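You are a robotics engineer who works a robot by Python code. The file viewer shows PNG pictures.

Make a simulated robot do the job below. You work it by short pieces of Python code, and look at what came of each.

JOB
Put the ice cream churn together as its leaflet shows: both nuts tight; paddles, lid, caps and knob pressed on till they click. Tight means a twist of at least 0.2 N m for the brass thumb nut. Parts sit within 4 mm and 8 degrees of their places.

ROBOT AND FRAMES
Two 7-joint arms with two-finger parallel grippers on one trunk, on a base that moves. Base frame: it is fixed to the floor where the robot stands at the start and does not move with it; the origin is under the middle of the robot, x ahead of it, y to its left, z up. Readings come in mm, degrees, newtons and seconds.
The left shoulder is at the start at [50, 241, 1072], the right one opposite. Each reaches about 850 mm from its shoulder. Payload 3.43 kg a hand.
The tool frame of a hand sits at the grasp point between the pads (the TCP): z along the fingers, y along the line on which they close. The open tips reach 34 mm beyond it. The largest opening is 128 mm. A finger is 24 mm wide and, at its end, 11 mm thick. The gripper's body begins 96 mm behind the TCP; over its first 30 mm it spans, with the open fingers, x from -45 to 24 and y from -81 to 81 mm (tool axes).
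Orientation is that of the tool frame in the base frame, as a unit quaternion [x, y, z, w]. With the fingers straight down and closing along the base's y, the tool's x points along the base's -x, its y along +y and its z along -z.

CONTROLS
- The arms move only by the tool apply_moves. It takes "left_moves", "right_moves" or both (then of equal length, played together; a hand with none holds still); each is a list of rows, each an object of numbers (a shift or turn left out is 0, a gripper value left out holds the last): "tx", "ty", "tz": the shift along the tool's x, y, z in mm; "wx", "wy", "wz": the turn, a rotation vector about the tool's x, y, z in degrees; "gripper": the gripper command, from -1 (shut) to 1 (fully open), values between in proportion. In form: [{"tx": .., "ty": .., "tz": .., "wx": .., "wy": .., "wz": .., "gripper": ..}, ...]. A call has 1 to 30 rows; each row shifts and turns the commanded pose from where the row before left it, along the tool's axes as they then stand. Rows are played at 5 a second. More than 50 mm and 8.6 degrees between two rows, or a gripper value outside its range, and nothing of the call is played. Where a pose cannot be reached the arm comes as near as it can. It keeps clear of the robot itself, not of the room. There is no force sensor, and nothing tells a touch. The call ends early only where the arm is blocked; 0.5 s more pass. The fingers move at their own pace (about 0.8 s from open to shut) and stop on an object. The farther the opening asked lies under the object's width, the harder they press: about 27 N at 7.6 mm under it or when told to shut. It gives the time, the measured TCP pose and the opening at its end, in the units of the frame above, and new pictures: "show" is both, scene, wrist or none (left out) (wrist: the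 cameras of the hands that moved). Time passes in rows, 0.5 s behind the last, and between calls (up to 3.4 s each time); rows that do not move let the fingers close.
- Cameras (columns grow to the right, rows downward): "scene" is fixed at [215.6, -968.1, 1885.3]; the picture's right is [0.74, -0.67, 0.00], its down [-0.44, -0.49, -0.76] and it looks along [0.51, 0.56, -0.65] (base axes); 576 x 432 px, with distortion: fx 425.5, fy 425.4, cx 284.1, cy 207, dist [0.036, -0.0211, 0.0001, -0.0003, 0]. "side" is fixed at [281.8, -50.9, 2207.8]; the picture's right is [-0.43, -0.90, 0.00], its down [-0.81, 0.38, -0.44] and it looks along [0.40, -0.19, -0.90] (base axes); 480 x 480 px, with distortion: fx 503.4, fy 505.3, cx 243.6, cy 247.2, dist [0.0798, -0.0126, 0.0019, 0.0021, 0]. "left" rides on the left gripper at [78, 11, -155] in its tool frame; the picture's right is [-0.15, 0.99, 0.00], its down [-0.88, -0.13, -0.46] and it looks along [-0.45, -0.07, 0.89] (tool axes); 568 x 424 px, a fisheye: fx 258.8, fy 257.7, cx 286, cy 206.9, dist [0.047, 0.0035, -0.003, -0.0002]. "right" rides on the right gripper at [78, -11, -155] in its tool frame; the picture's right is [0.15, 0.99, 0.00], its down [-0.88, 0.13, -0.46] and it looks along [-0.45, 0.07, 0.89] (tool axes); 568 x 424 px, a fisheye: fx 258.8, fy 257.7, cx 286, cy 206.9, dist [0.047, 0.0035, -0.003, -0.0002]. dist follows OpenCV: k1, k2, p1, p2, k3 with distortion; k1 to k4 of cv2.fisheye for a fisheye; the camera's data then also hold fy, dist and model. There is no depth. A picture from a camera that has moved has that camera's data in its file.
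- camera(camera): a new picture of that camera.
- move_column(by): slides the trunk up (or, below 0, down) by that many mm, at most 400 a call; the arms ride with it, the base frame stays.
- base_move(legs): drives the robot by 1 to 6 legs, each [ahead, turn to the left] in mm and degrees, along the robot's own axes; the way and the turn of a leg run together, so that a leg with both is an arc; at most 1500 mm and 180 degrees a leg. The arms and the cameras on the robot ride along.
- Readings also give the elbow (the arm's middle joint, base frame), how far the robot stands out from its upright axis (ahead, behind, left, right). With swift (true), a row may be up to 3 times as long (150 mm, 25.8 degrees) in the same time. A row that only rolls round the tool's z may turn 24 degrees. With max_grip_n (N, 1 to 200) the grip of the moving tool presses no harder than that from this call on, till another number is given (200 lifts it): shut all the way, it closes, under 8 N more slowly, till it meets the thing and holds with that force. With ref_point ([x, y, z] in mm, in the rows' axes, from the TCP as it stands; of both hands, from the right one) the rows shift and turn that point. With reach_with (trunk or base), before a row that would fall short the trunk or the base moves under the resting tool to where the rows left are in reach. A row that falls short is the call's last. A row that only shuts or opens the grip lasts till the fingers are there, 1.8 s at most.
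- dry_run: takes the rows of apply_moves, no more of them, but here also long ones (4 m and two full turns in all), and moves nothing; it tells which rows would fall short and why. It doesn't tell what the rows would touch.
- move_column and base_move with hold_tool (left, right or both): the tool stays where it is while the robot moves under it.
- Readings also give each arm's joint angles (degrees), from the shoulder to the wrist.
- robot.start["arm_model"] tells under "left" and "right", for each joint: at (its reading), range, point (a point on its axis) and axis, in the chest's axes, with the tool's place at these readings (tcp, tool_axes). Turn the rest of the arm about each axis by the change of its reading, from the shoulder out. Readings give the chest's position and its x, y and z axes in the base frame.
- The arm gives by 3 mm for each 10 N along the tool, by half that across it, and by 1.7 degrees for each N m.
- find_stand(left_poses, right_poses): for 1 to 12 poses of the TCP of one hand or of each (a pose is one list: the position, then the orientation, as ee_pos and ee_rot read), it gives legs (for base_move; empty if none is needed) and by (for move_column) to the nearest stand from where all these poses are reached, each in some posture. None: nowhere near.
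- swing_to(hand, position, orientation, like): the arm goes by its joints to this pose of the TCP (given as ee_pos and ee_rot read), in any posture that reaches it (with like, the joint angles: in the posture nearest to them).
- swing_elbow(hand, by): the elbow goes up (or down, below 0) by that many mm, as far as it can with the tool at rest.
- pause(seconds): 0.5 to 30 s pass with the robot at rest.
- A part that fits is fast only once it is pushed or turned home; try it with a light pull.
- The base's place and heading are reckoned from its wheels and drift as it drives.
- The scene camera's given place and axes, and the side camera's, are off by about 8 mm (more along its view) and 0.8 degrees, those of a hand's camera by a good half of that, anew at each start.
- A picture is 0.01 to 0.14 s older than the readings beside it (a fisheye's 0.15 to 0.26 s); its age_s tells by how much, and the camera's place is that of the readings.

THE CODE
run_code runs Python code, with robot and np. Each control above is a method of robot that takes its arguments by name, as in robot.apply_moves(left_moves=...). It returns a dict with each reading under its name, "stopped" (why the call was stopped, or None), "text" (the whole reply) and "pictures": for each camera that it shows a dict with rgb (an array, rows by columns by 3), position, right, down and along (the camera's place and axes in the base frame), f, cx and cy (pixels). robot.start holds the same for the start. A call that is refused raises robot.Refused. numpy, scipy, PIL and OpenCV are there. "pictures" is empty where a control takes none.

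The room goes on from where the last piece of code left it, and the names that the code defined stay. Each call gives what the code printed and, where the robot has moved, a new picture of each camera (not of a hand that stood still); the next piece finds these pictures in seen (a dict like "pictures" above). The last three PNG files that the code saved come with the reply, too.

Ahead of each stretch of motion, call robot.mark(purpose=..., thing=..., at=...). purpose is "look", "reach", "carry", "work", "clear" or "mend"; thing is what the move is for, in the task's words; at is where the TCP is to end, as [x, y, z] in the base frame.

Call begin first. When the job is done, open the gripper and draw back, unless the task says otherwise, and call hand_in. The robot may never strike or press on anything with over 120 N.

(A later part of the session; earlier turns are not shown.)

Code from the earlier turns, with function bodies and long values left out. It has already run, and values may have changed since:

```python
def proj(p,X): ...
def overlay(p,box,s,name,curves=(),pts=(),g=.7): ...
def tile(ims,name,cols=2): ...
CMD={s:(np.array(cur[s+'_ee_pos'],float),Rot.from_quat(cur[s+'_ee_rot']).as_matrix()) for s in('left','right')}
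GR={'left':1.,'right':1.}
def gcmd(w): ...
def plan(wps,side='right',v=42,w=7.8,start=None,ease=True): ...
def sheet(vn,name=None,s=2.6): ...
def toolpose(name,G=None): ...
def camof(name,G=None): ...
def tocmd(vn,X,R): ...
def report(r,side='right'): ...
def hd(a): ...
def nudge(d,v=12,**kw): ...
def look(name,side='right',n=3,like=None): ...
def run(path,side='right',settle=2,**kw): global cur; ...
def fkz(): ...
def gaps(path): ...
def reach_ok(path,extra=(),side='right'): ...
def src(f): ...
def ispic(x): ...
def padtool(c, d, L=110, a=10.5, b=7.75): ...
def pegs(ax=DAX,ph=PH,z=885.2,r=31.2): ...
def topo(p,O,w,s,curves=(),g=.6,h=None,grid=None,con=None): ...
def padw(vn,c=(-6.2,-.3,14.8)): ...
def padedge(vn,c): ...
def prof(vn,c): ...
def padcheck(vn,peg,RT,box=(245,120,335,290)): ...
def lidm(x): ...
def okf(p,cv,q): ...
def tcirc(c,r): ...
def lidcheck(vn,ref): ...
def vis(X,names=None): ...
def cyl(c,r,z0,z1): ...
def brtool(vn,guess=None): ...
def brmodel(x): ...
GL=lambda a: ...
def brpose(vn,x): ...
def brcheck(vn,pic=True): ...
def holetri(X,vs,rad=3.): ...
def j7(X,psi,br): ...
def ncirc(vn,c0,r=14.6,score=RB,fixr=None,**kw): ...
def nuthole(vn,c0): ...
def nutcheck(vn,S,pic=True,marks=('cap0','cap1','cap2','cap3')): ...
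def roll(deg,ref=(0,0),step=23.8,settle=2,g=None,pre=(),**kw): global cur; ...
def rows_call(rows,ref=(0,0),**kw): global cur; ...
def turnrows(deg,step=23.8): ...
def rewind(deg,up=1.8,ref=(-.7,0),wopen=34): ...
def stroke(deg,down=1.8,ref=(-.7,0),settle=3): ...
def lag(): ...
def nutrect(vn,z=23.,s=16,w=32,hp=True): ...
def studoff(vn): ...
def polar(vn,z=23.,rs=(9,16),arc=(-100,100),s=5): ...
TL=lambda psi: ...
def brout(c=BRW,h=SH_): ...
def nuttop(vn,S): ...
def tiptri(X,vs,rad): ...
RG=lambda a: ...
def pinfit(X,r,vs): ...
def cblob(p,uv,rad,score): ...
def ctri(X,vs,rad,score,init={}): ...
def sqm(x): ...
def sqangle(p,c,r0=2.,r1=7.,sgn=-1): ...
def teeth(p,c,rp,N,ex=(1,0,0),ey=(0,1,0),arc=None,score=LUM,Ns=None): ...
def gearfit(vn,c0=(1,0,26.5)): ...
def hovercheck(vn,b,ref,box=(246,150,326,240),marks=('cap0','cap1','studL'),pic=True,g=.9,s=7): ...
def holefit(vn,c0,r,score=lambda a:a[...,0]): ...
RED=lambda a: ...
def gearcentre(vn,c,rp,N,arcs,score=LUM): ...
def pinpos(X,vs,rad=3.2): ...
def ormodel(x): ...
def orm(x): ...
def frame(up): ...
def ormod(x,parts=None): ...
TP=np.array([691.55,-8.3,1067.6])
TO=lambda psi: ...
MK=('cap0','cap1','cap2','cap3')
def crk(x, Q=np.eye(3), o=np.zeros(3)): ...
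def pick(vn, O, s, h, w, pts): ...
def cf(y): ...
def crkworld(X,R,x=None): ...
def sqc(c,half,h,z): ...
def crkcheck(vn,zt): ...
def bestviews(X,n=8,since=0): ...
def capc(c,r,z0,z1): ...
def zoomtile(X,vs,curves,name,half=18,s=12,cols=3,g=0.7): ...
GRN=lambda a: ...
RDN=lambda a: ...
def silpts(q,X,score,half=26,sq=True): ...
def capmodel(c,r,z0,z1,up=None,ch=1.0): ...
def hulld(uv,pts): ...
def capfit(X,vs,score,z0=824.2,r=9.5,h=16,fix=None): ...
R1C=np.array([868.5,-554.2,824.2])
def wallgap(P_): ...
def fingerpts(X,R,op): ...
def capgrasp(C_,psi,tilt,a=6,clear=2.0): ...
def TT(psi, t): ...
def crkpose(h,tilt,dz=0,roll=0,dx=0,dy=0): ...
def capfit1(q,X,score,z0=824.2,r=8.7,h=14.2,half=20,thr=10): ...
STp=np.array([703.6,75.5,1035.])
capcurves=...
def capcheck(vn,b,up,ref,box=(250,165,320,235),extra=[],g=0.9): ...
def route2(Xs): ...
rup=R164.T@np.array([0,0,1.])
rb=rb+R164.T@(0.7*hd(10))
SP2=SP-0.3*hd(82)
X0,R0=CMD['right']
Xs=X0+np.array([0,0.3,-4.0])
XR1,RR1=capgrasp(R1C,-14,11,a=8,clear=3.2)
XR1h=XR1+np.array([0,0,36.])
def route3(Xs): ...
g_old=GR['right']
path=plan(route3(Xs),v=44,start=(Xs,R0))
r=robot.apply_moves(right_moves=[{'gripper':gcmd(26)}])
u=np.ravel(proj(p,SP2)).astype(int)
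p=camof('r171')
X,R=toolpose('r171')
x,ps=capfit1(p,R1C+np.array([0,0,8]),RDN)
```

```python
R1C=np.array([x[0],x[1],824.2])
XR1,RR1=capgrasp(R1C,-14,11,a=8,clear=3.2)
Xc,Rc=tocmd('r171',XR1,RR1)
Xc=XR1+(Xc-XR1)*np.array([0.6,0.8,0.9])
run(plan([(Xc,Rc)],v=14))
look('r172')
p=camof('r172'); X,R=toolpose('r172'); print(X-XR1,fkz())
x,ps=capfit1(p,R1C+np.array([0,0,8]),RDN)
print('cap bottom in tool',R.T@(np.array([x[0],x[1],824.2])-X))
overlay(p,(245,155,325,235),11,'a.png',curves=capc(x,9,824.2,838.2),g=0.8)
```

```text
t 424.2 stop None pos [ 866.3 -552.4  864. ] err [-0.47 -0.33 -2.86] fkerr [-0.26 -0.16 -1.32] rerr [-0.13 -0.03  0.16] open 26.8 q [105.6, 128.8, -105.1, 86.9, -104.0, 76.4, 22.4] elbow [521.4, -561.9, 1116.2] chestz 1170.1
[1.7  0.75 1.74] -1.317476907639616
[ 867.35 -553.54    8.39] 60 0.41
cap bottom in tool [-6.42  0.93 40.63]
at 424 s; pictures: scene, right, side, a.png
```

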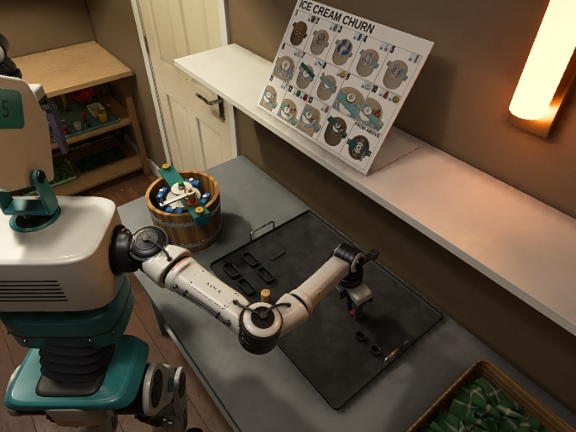

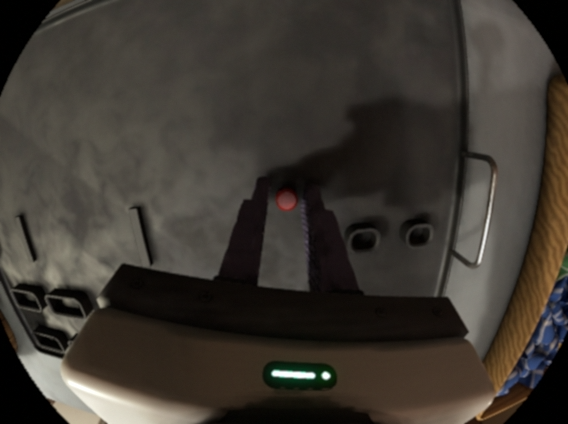

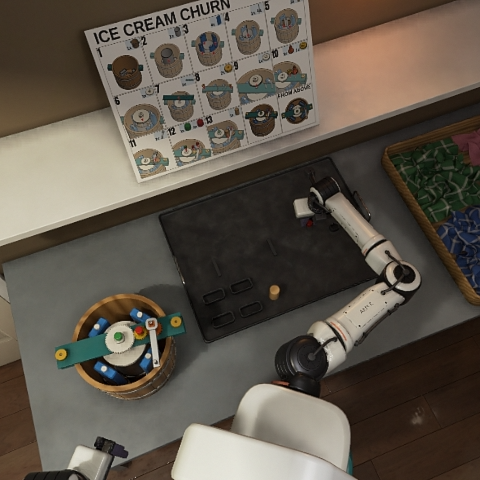

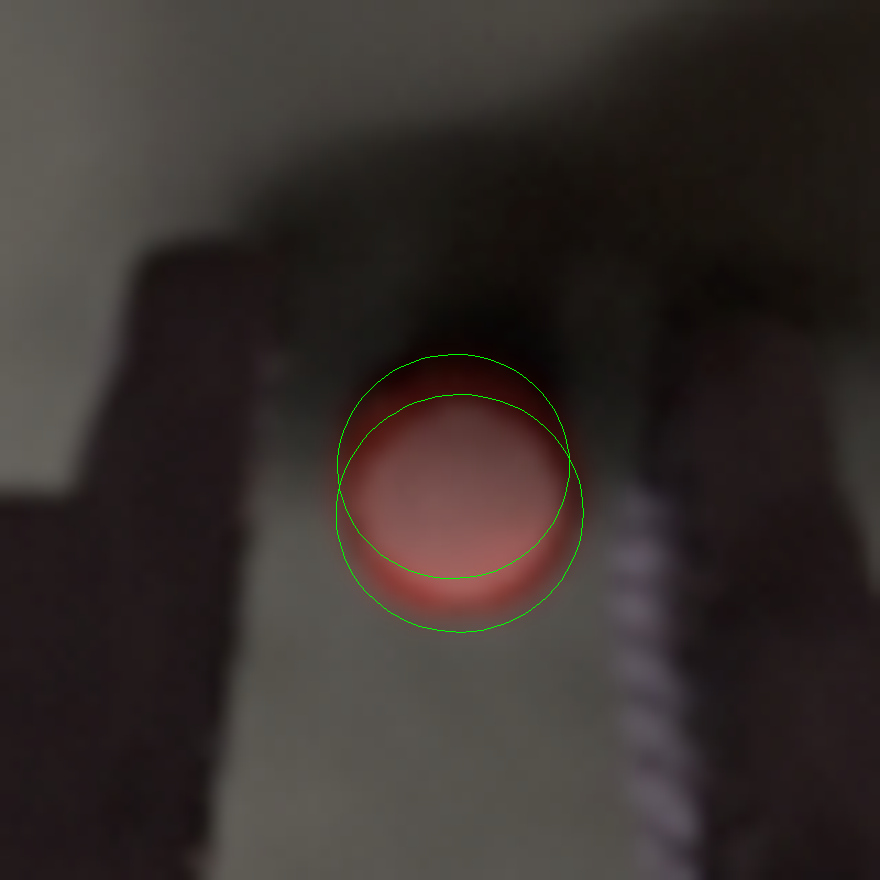

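```python
nudge([-0.5,-0.4,-1.8],v=3,settle=1)
r=robot.apply_moves(right_moves=[{'gripper':-1}]); GR['right']=-1; report(r)
look('r173',n=5)
p=camof('r173'); X173,R173=toolpose('r173')
rb2=R173.T@(np.array([x[0],x[1],824.2])+0.7*hd(-14)-X173); print(rb2); rb2[1]=0; rup2=R173.T@np.array([0,0,1.])
overlay(p,(255,170,315,230),15,'a.png',curves=capcurves(X173,R173,rb2,rup2),g=0.8)
X0,R0=CMD['right']
RRt2=R173.copy()
Xe=TP+np.array([0,0,14.])+18*hd(-14)-RRt2@rb2
wps=[(X0+np.array([-2,3,28.]),R0),(np.array([850,-430,935.]),R0),(np.array([815,-270,985.]),R0),(np.array([780,-130,1065.]),R0),(np.array([735,-35,1122.]),R0),(Xe,R0)]
path=plan(wps,v=44)
print(len(path),Xe); gaps(path); ok=reach_ok(path,extra=[(Xe+np.array([-18,4,-35.]),R0)])
for X,R,g in path:
    print(np.round(X),'cap',np.round(X+R@rb2),'wrist',np.round(X-236*R[:,2]),round(np.linalg.norm(X-236*R[:,2]-np.array([447,-268,1171]))),'d tall pin',round(np.linalg.norm((X+R@rb2-TP)[:2])))
```

```text
t 424.7 stop None pos [ 864.6 -553.9  863.8] err [-1.67 -1.43 -1.26] fkerr [-0.54 -0.63 -2.03] rerr [-0.13 -0.03  0.16] open 26.8 q [105.6, 128.9, -105.5, 86.8, -104.0, 76.0, 22.4] elbow [521.0, -561.1, 1115.4] chestz 1170.1
t 425.5 stop None pos [ 864.6 -553.9  863.8] err [-1.67 -1.43 -1.26] fkerr [-0.54 -0.63 -2.03] rerr [-0.13 -0.03  0.16] open 17.1 q [105.6, 128.9, -105.5, 86.8, -104.0, 76.0, 22.3] elbow [521.0, -561.1, 1115.4] chestz 1170.1
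[-4.55 -0.48 38.91]
16 [ 706.05  -11.79 1120.65]
rows 16 shelf/wall gaps: hand 14 wrist 58
every row is in reach
[ 865. -550.  891.] cap [ 868. -551.  852.] wrist [ 820. -538. 1122.] 463 d tall pin 570
[ 859. -516.  914.] cap [ 862. -517.  875.] wrist [ 815. -504. 1146.] 438 d tall pin 536
[ 855. -474.  924.] cap [ 858. -475.  885.] wrist [ 811. -462. 1156.] 413 d tall pin 495
[ 850. -432.  934.] cap [ 853. -433.  895.] wrist [ 806. -420. 1166.] 390 d tall pin 454
[ 843. -391.  947.] cap [ 846. -392.  908.] wrist [ 799. -379. 1178.] 369 d tall pin 414
[ 834. -350.  959.] cap [ 837. -351.  919.] wrist [ 790. -338. 1190.] 351 d tall pin 372
[ 824. -310.  971.] cap [ 827. -310.  932.] wrist [ 780. -298. 1202.] 336 d tall pin 331
[ 815. -270.  985.] cap [ 818. -271.  946.] wrist [ 771. -258. 1217.] 327 d tall pin 291
[ 806. -231. 1004.] cap [ 809. -232.  965.] wrist [ 762. -220. 1235.] 325 d tall pin 253
[ 798. -195. 1025.] cap [ 801. -195.  986.] wrist [ 754. -183. 1257.] 330 d tall pin 217
[ 789. -159. 1048.] cap [ 792. -159. 1009.] wrist [ 744. -147. 1279.] 339 d tall pin 181
[ 778. -123. 1070.] cap [ 781. -124. 1030.] wrist [ 733. -111. 1301.] 351 d tall pin 146
[ 765.  -89. 1094.] cap [ 768.  -90. 1055.] wrist [ 721.  -78. 1326.] 368 d tall pin 112
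[ 749.  -56. 1116.] cap [ 752.  -56. 1077.] wrist [ 705.  -44. 1348.] 384 d tall pin 77
[ 722.  -23. 1122.] cap [ 725.  -24. 1083.] wrist [ 678.  -11. 1353.] 390 d tall pin 37
[ 706.  -12. 1121.] cap [ 709.  -13. 1082.] wrist [ 662.   -0. 1352.] 388 d tall pin 18
at 426 s; pictures: scene, right, side, a.png
```

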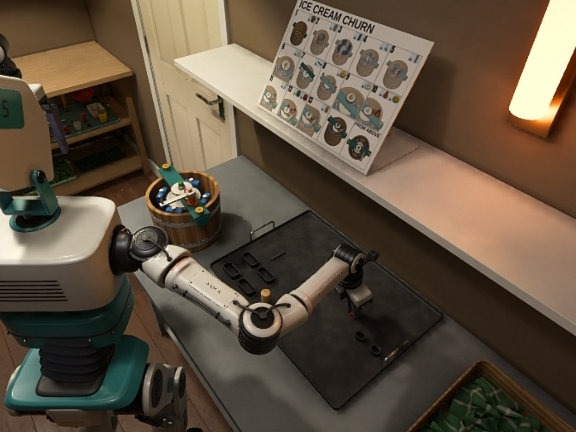

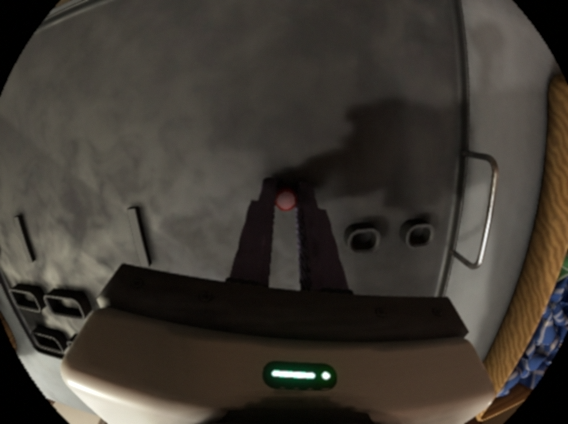

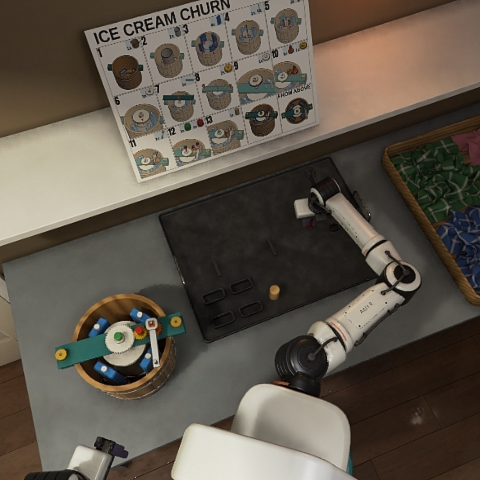

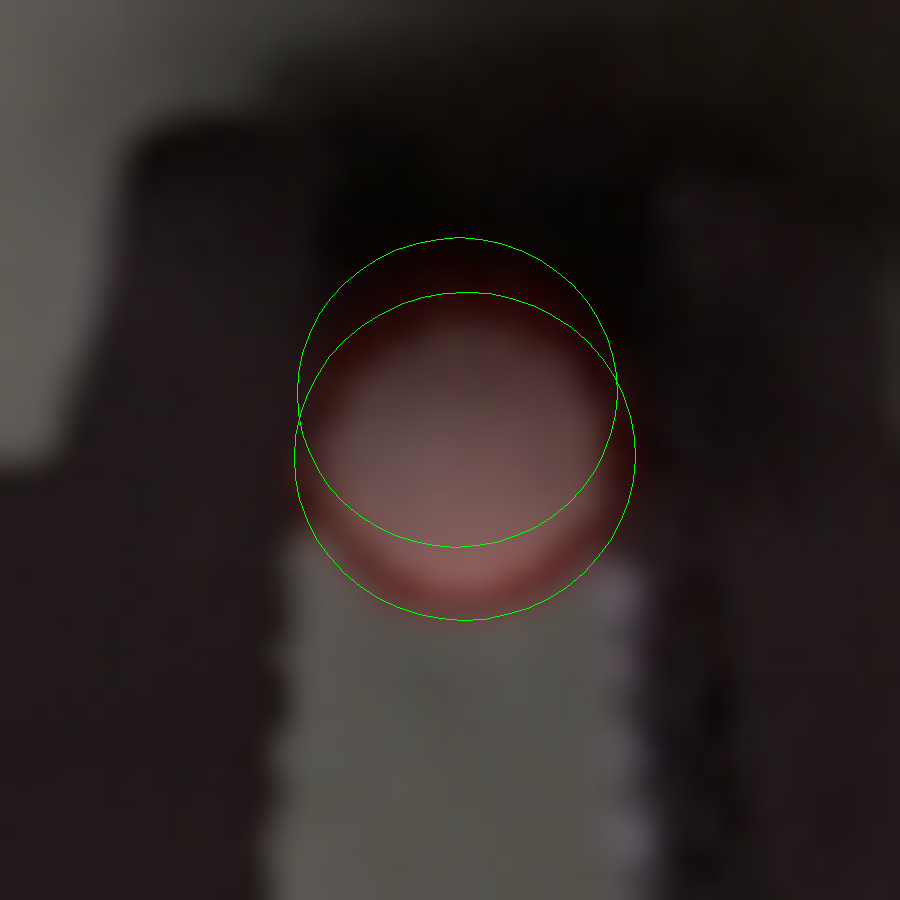

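```python
wps=[(X0+np.array([-2,3,28.]),R0),(np.array([848,-430,932.]),R0),(np.array([808,-270,980.]),R0),(np.array([766,-132,1060.]),R0),(np.array([725,-42,1118.]),R0),(Xe,R0)]
path=plan(wps,v=44)
gaps(path); ok=reach_ok(path,extra=[(Xe+np.array([-18,4,-35.]),R0)])
for X,R,g in path[-5:]:
    print('cap',np.round(X+R@rb2),'d tall pin',round(np.linalg.norm((X+R@rb2-TP)[:2])))
```

```text
rows 16 shelf/wall gaps: hand 29 wrist 67
every row is in reach
cap [ 768. -130. 1023.] d tall pin 144
cap [ 755.  -98. 1048.] d tall pin 109
cap [ 740.  -65. 1071.] d tall pin 74
cap [ 720.  -29. 1081.] d tall pin 35
cap [ 709.  -13. 1082.] d tall pin 18
at 426 s; pictures: scene, side
```

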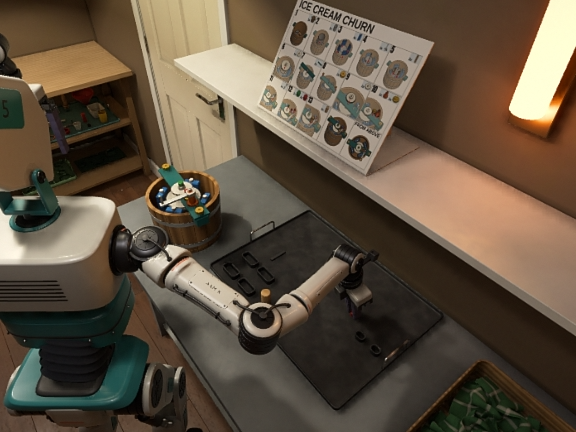

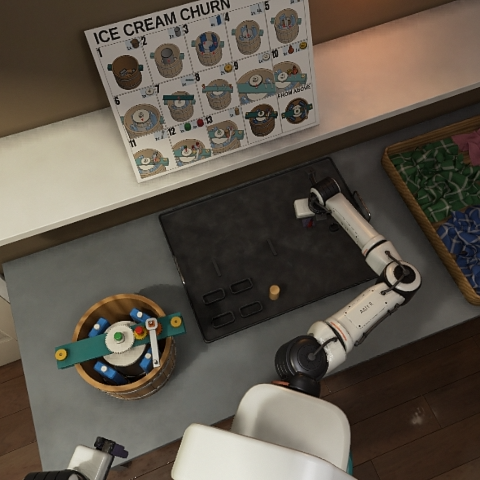

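```python
robot.mark(purpose='carry',thing='red cap',at=[float(v) for v in TP-RRt2@rb2])
run(path,settle=3)
d=hovercheck('r174',rb2,TP,marks=MK,pic=False)
p=camof('r174'); X,R=toolpose('r174')
overlay(p,(250,165,325,240),12,'a.png',curves=capcurves(X,R,rb2,rup2)+[tcirc(TP,3.5),tcirc(np.array([TP[0],TP[1],1055]),3.5)],g=0.9)
sheet('r174','b.png')
```

```text
t 429.4 stop None pos [ 707.2  -10.2 1116. ] err [ 1.15  1.59 -4.65] fkerr [ 2.19  1.82 -3.17] rerr [-0.09  0.08 -0.07] open 17.1 q [123.8, 50.6, -98.0, 108.8, -73.5, 106.0, 119.2] elbow [735.9, -284.5, 1288.1] chestz 1170.2
r174 fkz -3.2 offset [18.2  -2.2  10.71] rot err [ 0.01  0.12 -0.02] n [-1.02  0.12 -0.03 -0.02  0.02 -0.03]
at 429 s; pictures: scene, right, side, a.png, b.png
```

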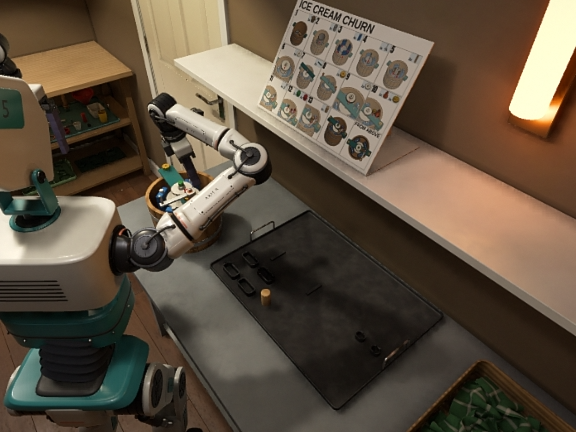

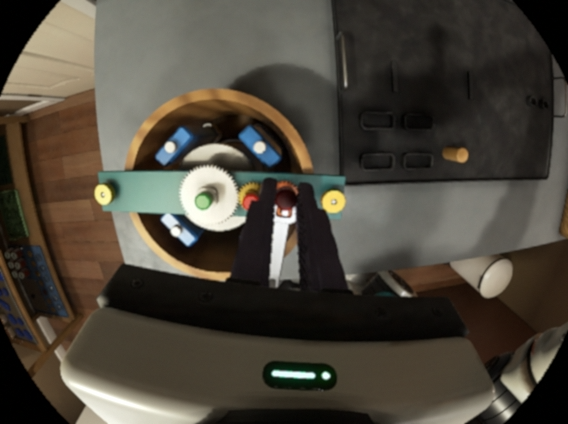

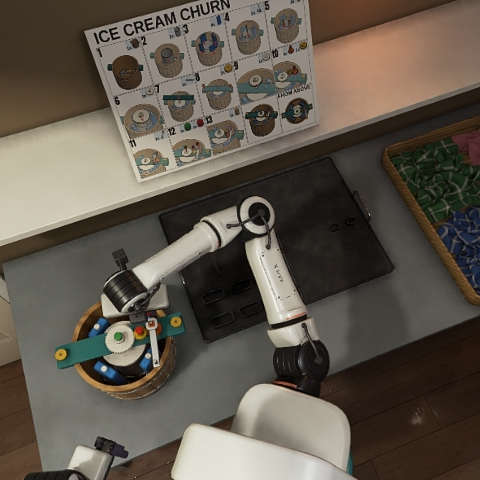

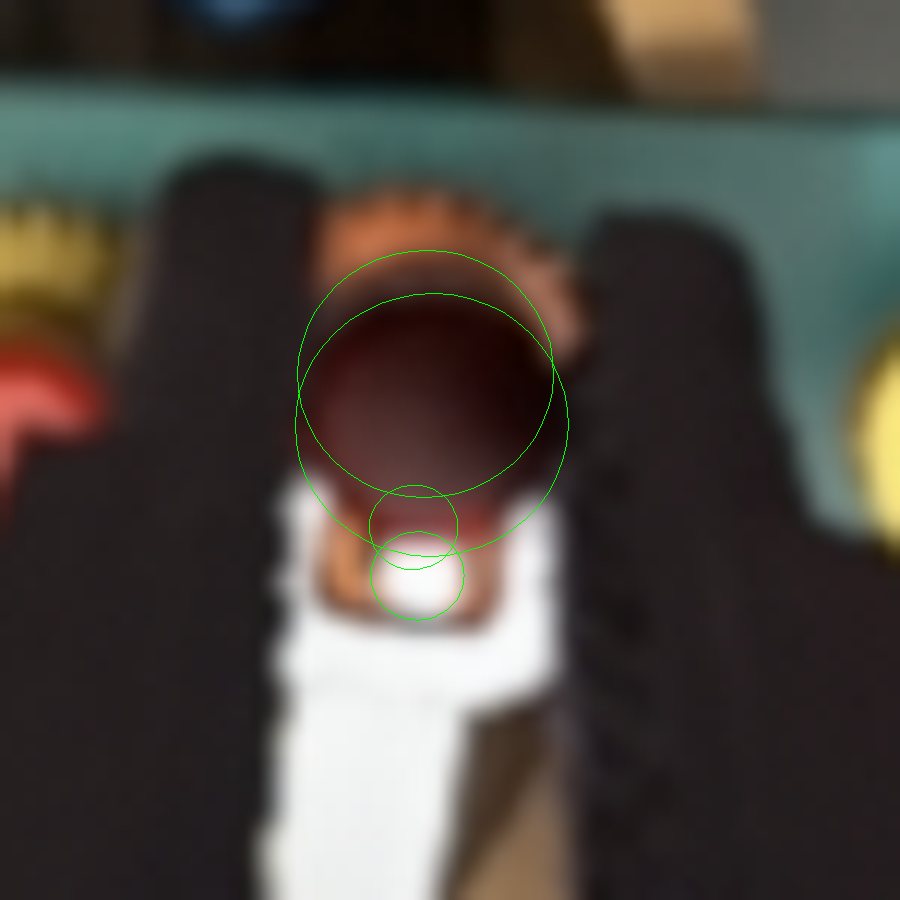

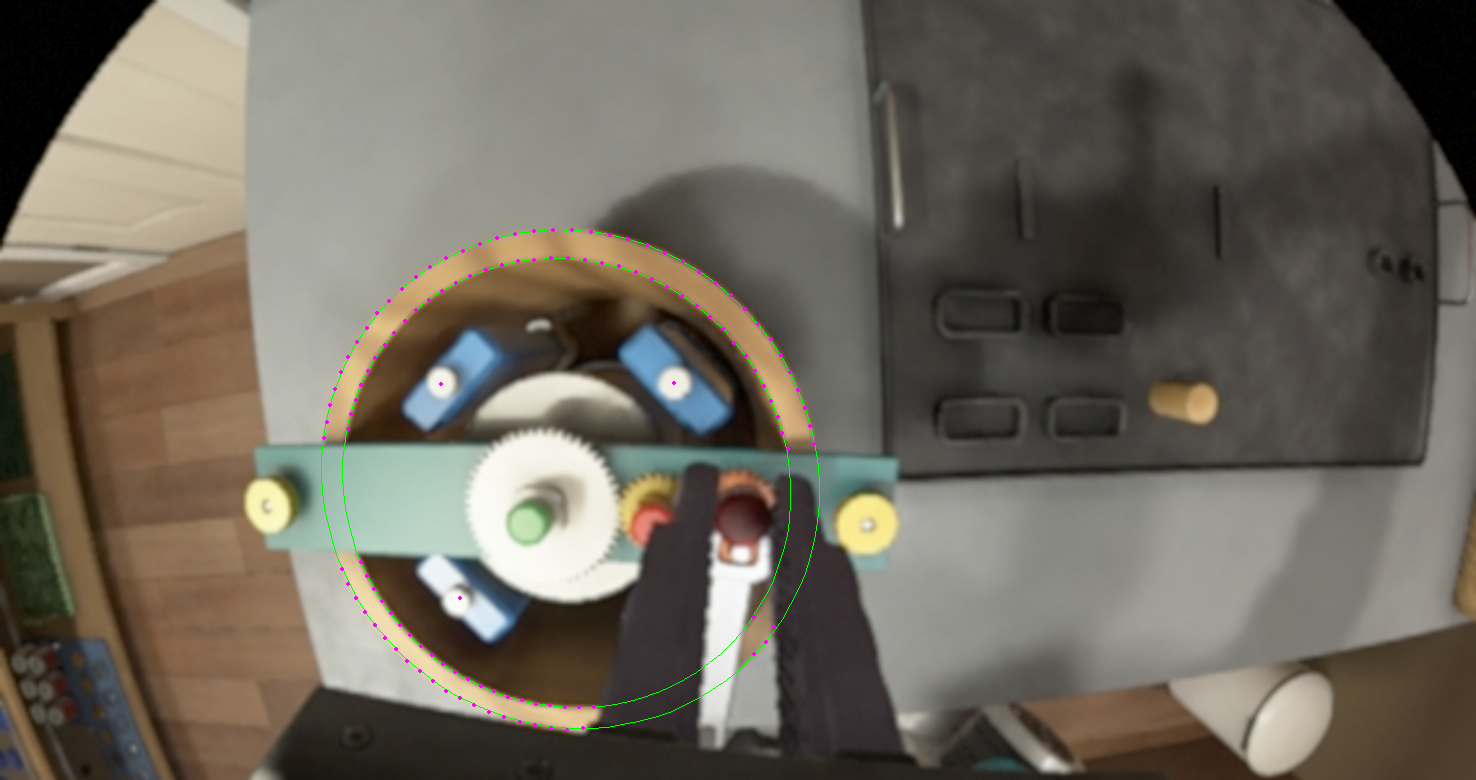

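```python
Xt_=TP+np.array([0,0,3.])-RRt2@rb2
Xc,Rc=tocmd('r174',Xt_,RRt2)
X0,R0=CMD['right']; print(Xc-X0)
Xc[0]+=0.5; Xc[1]+=0.3
run(plan([(np.r_[Xc[:2]+1.5*hd(-14)[:2],X0[2]-3],Rc),(Xc,Rc)],v=8))
d=capcheck('r175',rb2,rup2,TP)
```

```text
[-18.28   2.23  -7.71]
t 430.7 stop None pos [ 688.8   -7.7 1110.1] err [ 0.53  1.55 -2.84] fkerr [ 0.34  0.91 -3.2 ] rerr [-0.03  0.19 -0.23] open 17.1 q [123.3, 49.6, -97.5, 111.9, -72.5, 105.0, 123.2] elbow [734.2, -277.0, 1289.1] chestz 1170.2
r175 fkz -3.2 offset [-0.6  -0.64  3.5 ] rot err [-0.08  0.25 -0.24] n [-0.66  0.26  0.28 -0.04  0.02 -0.04]
up [0. 0. 1.]
at 431 s; pictures: scene, right, side, a.png
```

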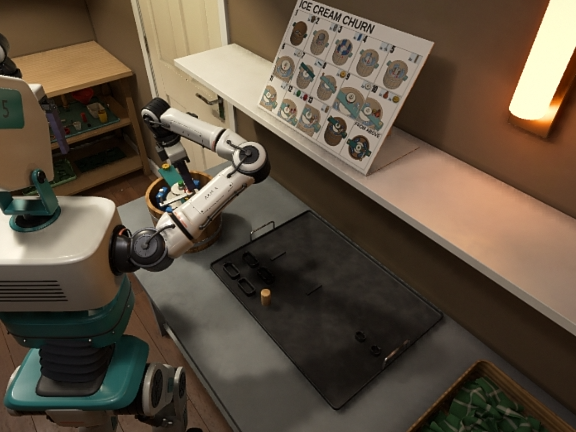

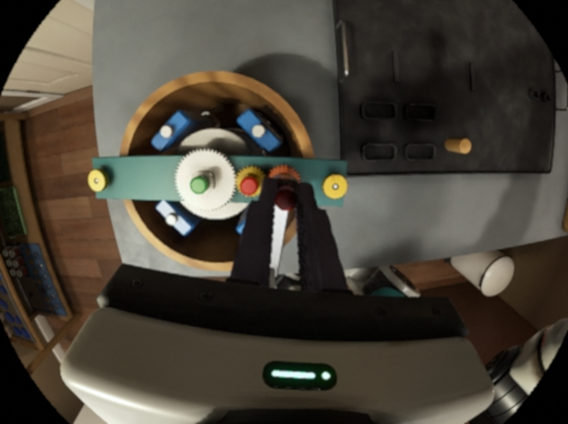

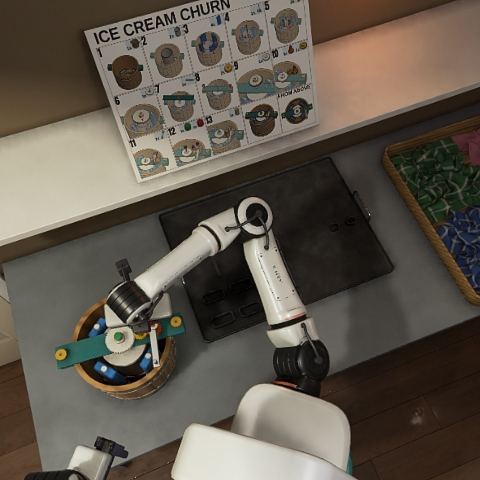

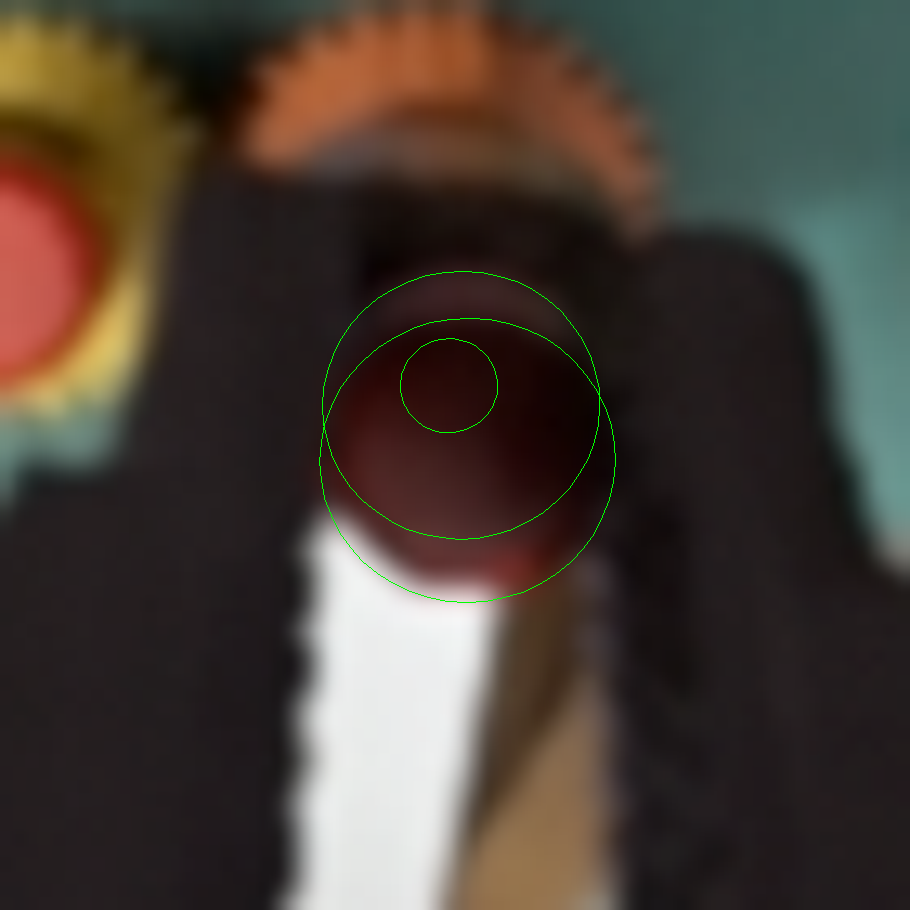

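```python
X0,R0=CMD['right']
run(plan([(X0+np.array([0.3,0.45,-2.5]),R0),(X0+np.array([0.3,0.45,-8.]),R0)],v=3))
d=capcheck('r176',rb2,rup2,TP)
```

```text
t 432.0 stop None pos [ 687.1   -8.6 1104.1] err [-1.47  0.2  -0.84] fkerr [ 0.04 -0.   -2.97] rerr [ 0.31  0.03 -0.3 ] open 17.1 q [123.6, 50.0, -99.0, 113.1, -73.1, 103.5, 123.7] elbow [738.3, -281.0, 1289.5] chestz 1172.5
r176 fkz -3.0 offset [-1.28 -0.9  -2.39] rot err [ 0.25 -0.02 -0.24] n [-0.78 -0.11  1.14 -0.03  0.01 -0.03]
up [-0. -0.  1.]
at 432 s; pictures: scene, right, side, a.png
```

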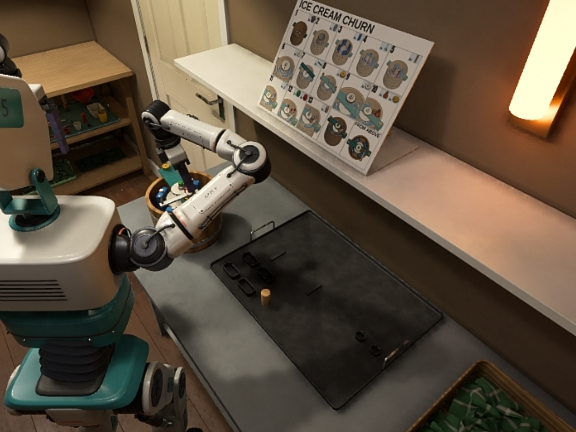

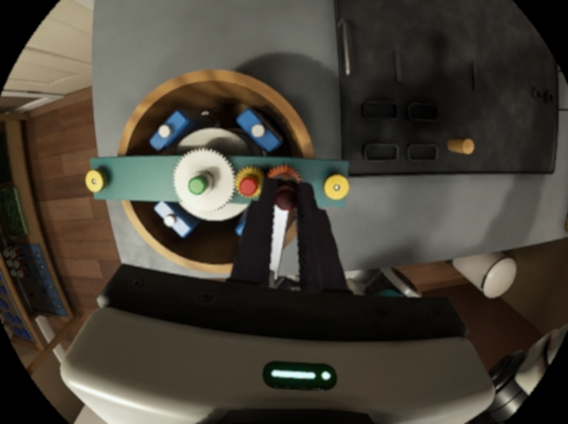

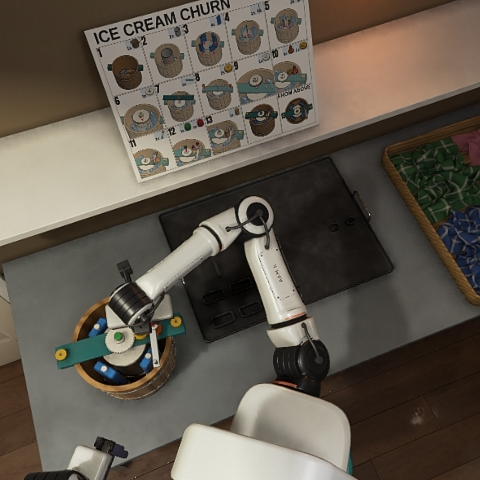

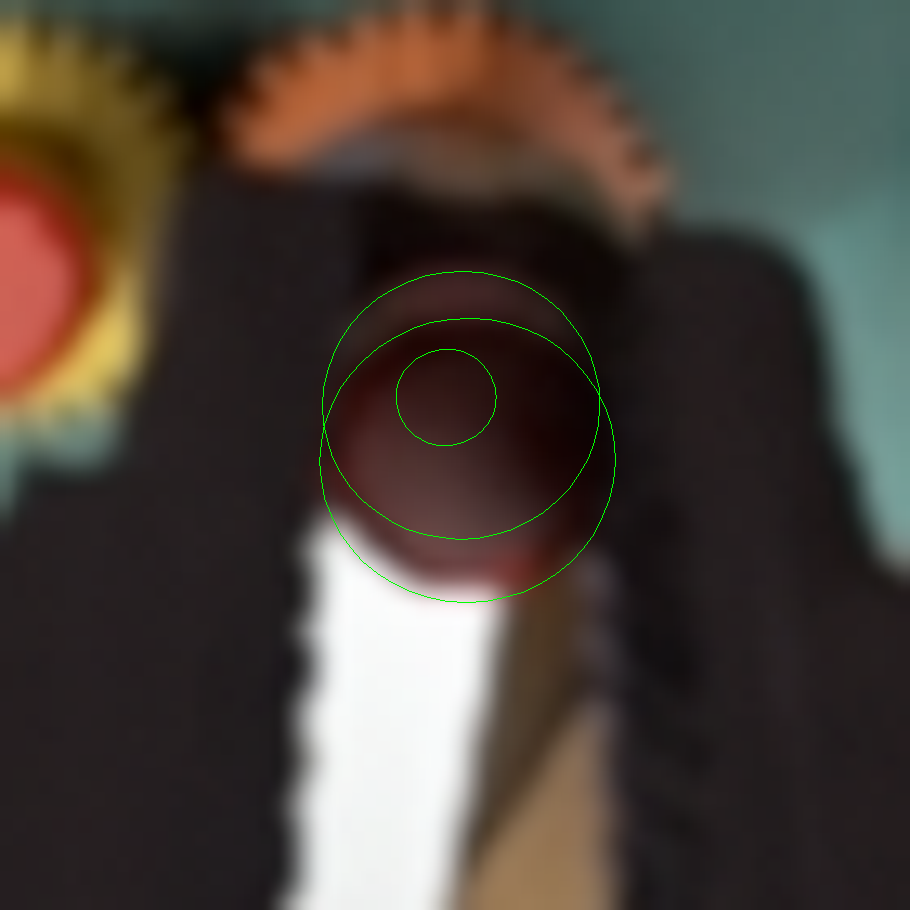

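```python
X0,R0=CMD['right']
run(plan([(X0+np.array([1.1,0.7,-0.3]),R0),(X0+np.array([1.1,0.7,-2.5]),R0)],v=2))
d=capcheck('r177',rb2,rup2,TP)
```

```text
t 433.1 stop None pos [ 688.4   -8.5 1100.9] err [-1.27 -0.4  -1.54] fkerr [-0.71 -0.65 -4.43] rerr [-0.02  0.3  -0.23] open 17.1 q [123.1, 50.0, -99.2, 113.1, -73.3, 103.3, 123.6] elbow [736.2, -280.0, 1286.9] chestz 1172.5
r177 fkz -4.4 offset [-0.56 -0.71 -6.56] rot err [ 0.02  0.23 -0.13] n [-0.61  0.28  0.44 -0.01  0.01 -0.01]
up [ 0. -0.  1.]
at 433 s; pictures: scene, right, side, a.png
```

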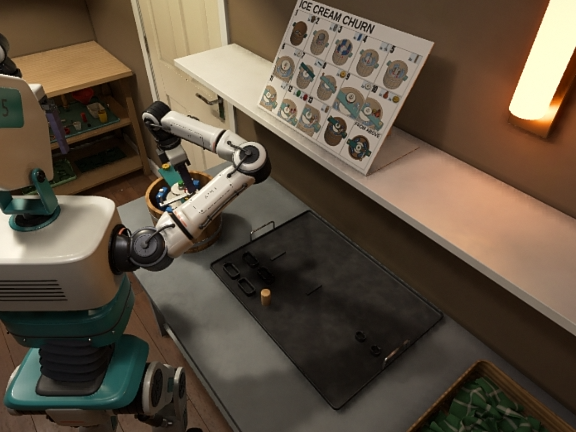

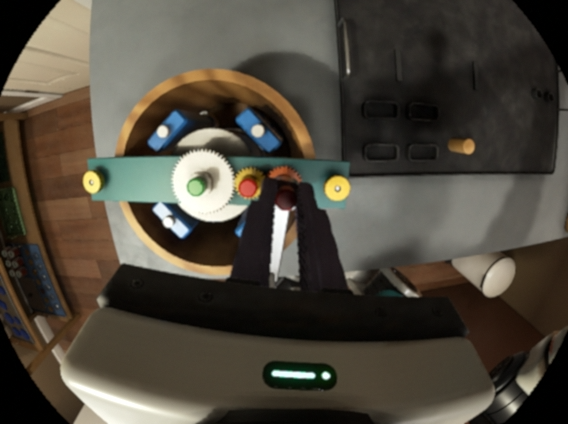

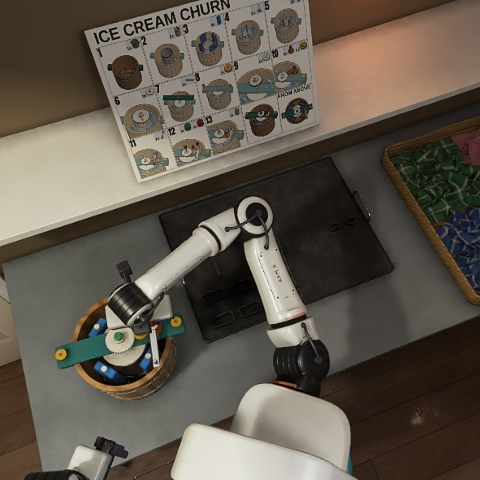

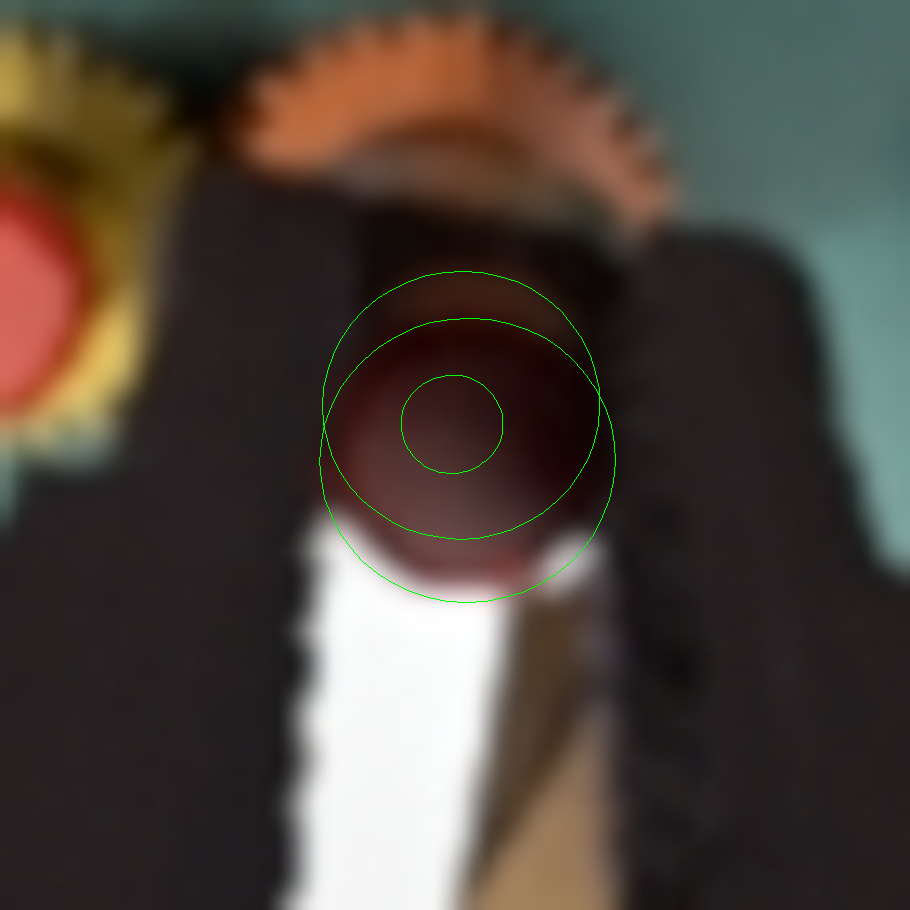

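```python
robot.mark(purpose='work',thing='red cap',at=[float(v) for v in CMD['right'][0]+np.array([0,0,-5.])])
nudge([1.0,0.2,-13],v=3.5)
d=capcheck('r178',rb2,rup2,TP)
```

```text
t 434.4 stop None pos [ 688.6   -9.7 1094.6] err [-2.07 -1.8   5.16] fkerr [-0.4   0.02  2.72] rerr [ 0.18  0.05 -0.2 ] open 17.1 q [122.4, 50.3, -99.4, 113.5, -74.1, 102.6, 123.7] elbow [735.9, -280.4, 1282.5] chestz 1172.7
r178 fkz 2.7 offset [ -0.26  -0.11 -11.76] rot err [ 0.2   0.13 -0.16] n [-1.02  0.47  1.38  0.04  0.02  0.  ]
up [ 0. -0.  1.]
at 434 s; pictures: scene, right, side, a.png
```

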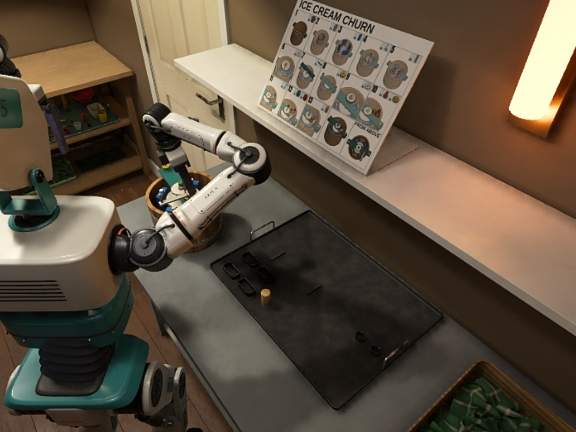

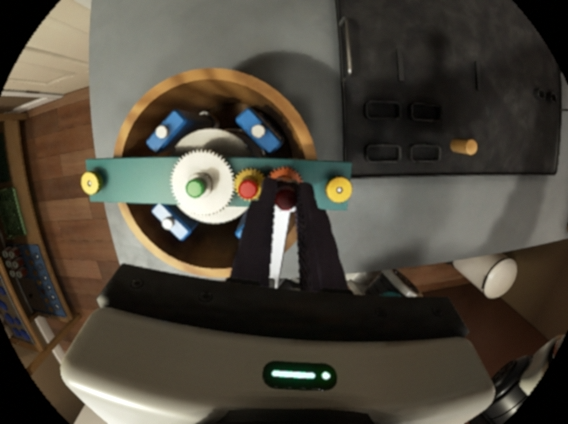

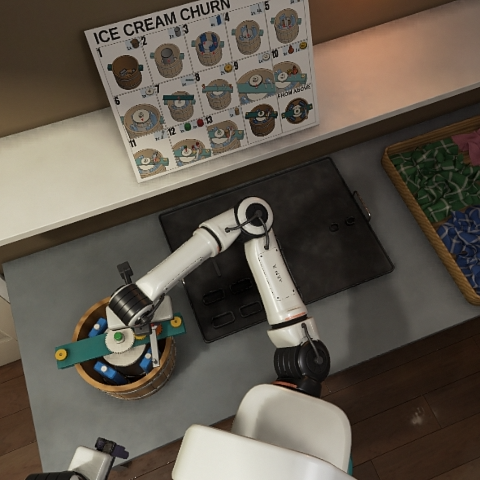

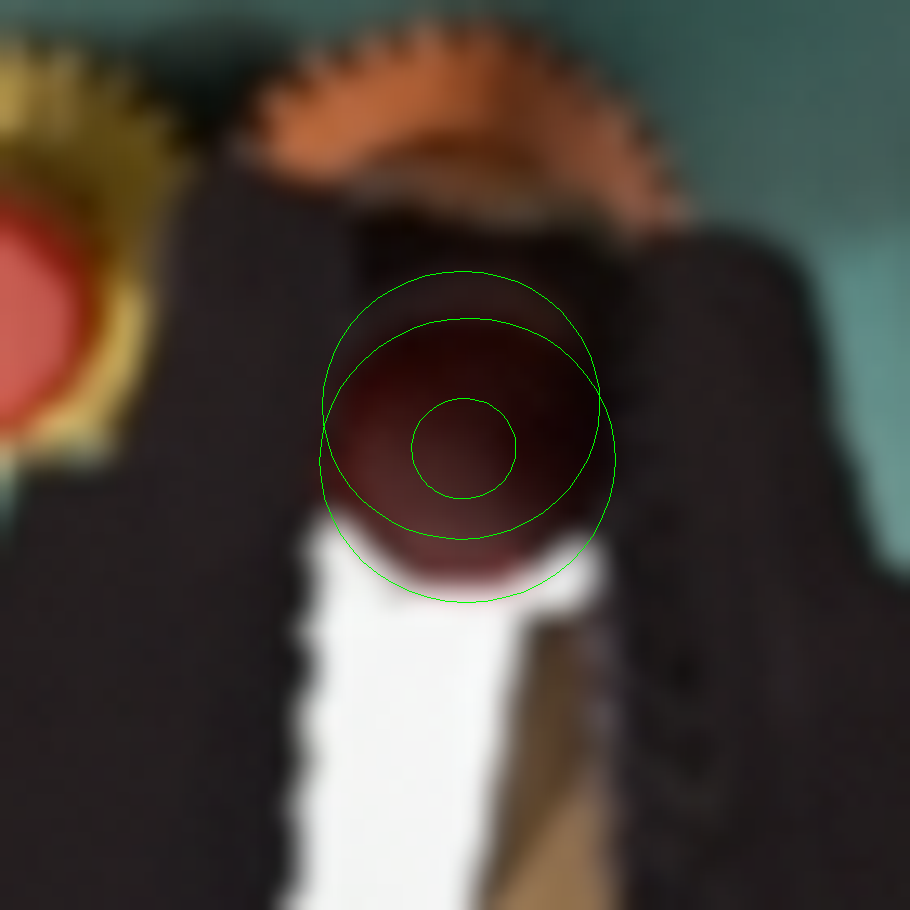

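```python
nudge([-0.9,-0.3,11.5],v=4.5)
d=capcheck('r179',rb2,rup2,TP)
```

```text
t 435.7 stop None pos [ 689.    -8.  1098.9] err [-0.77  0.2  -2.04] fkerr [-0.28 -0.34 -3.74] rerr [ 0.11  0.4  -0.22] open 17.1 q [122.8, 50.1, -99.0, 113.1, -73.5, 103.3, 123.5] elbow [734.2, -282.4, 1286.7] chestz 1171.7
r179 fkz -3.7 offset [ 0.12 -0.7  -7.56] rot err [ 0.13  0.33 -0.12] n [-0.56 -0.31  0.7  -0.03  0.02 -0.01]
up [ 0. -0.  1.]
at 436 s; pictures: scene, right, side, a.png
```

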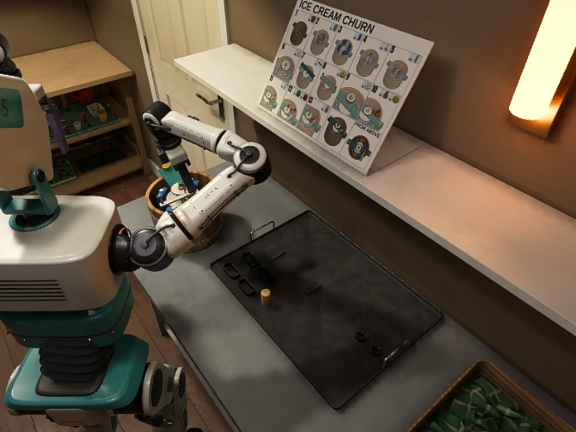

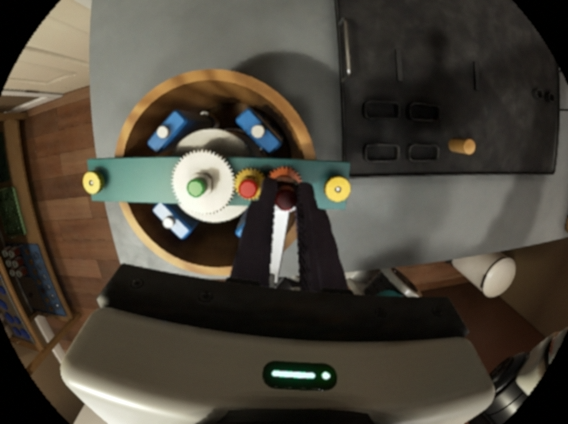

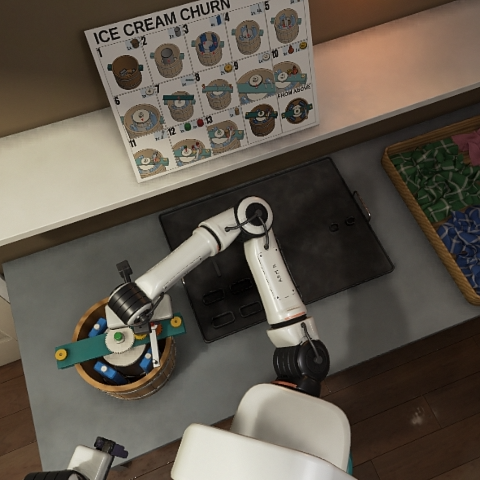

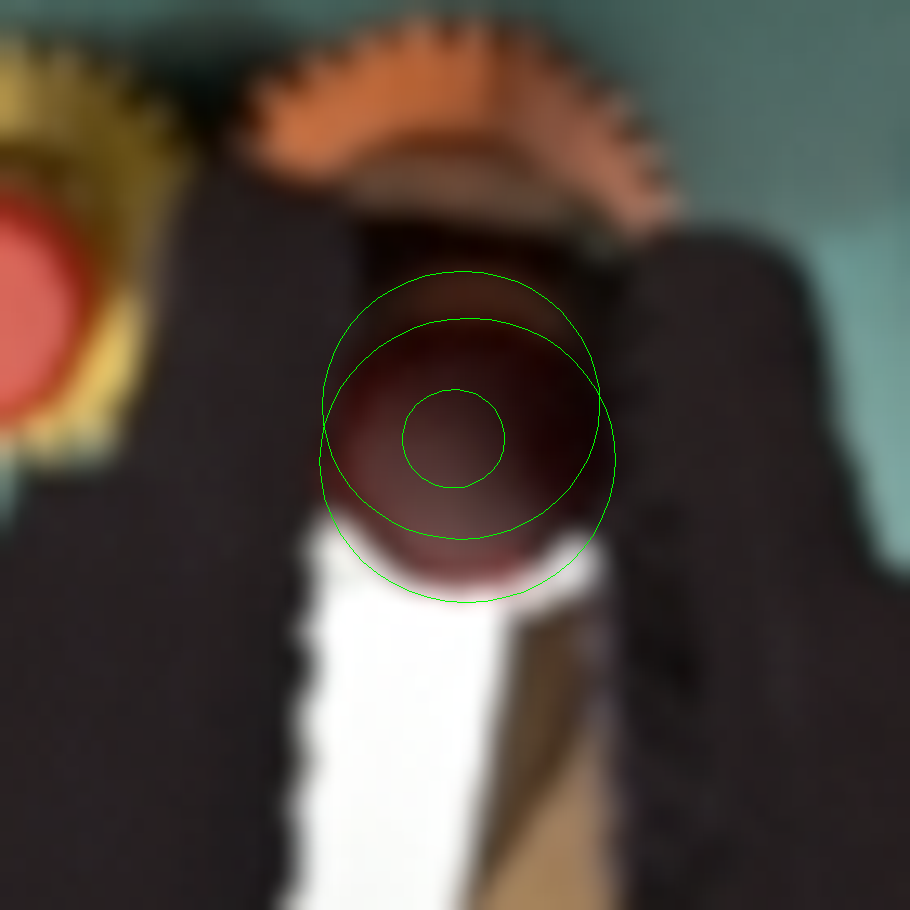

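```python
ims=[overlay(camof(v),(262,170,312,230),9,None,curves=[],g=0.5) for v in ['r175','r177','r178','r179']]
tile(ims,'a.png',4)
for v in ['r174','r175','r176','r177','r178','r179']:
    a=np.asarray(camof(v)['rgb'],float).mean(2)
    col=a[203:216,283:286].mean(1)
    g=np.diff(col); k=np.argmax(g); 
    print(v,np.round(203+k+0.5+0.5*(g[k-1]-g[k+1])/(g[k-1]-2*g[k]+g[k+1]),2) if 0<k<len(g)-1 else None)
ims=[]
for v in ['r177','r178','r179']:
    ims.append(overlay(camof(v),(255,195,315,290),7,None,curves=crkpose(166.3,5.5,0.5)[2:4],g=0.9))
tile(ims,'b.png',3)
```

```text
r174 209.77
r175 209.69
r176 209.78
r177 209.74
r178 209.71
r179 209.9
at 436 s; pictures: a.png, b.png
```

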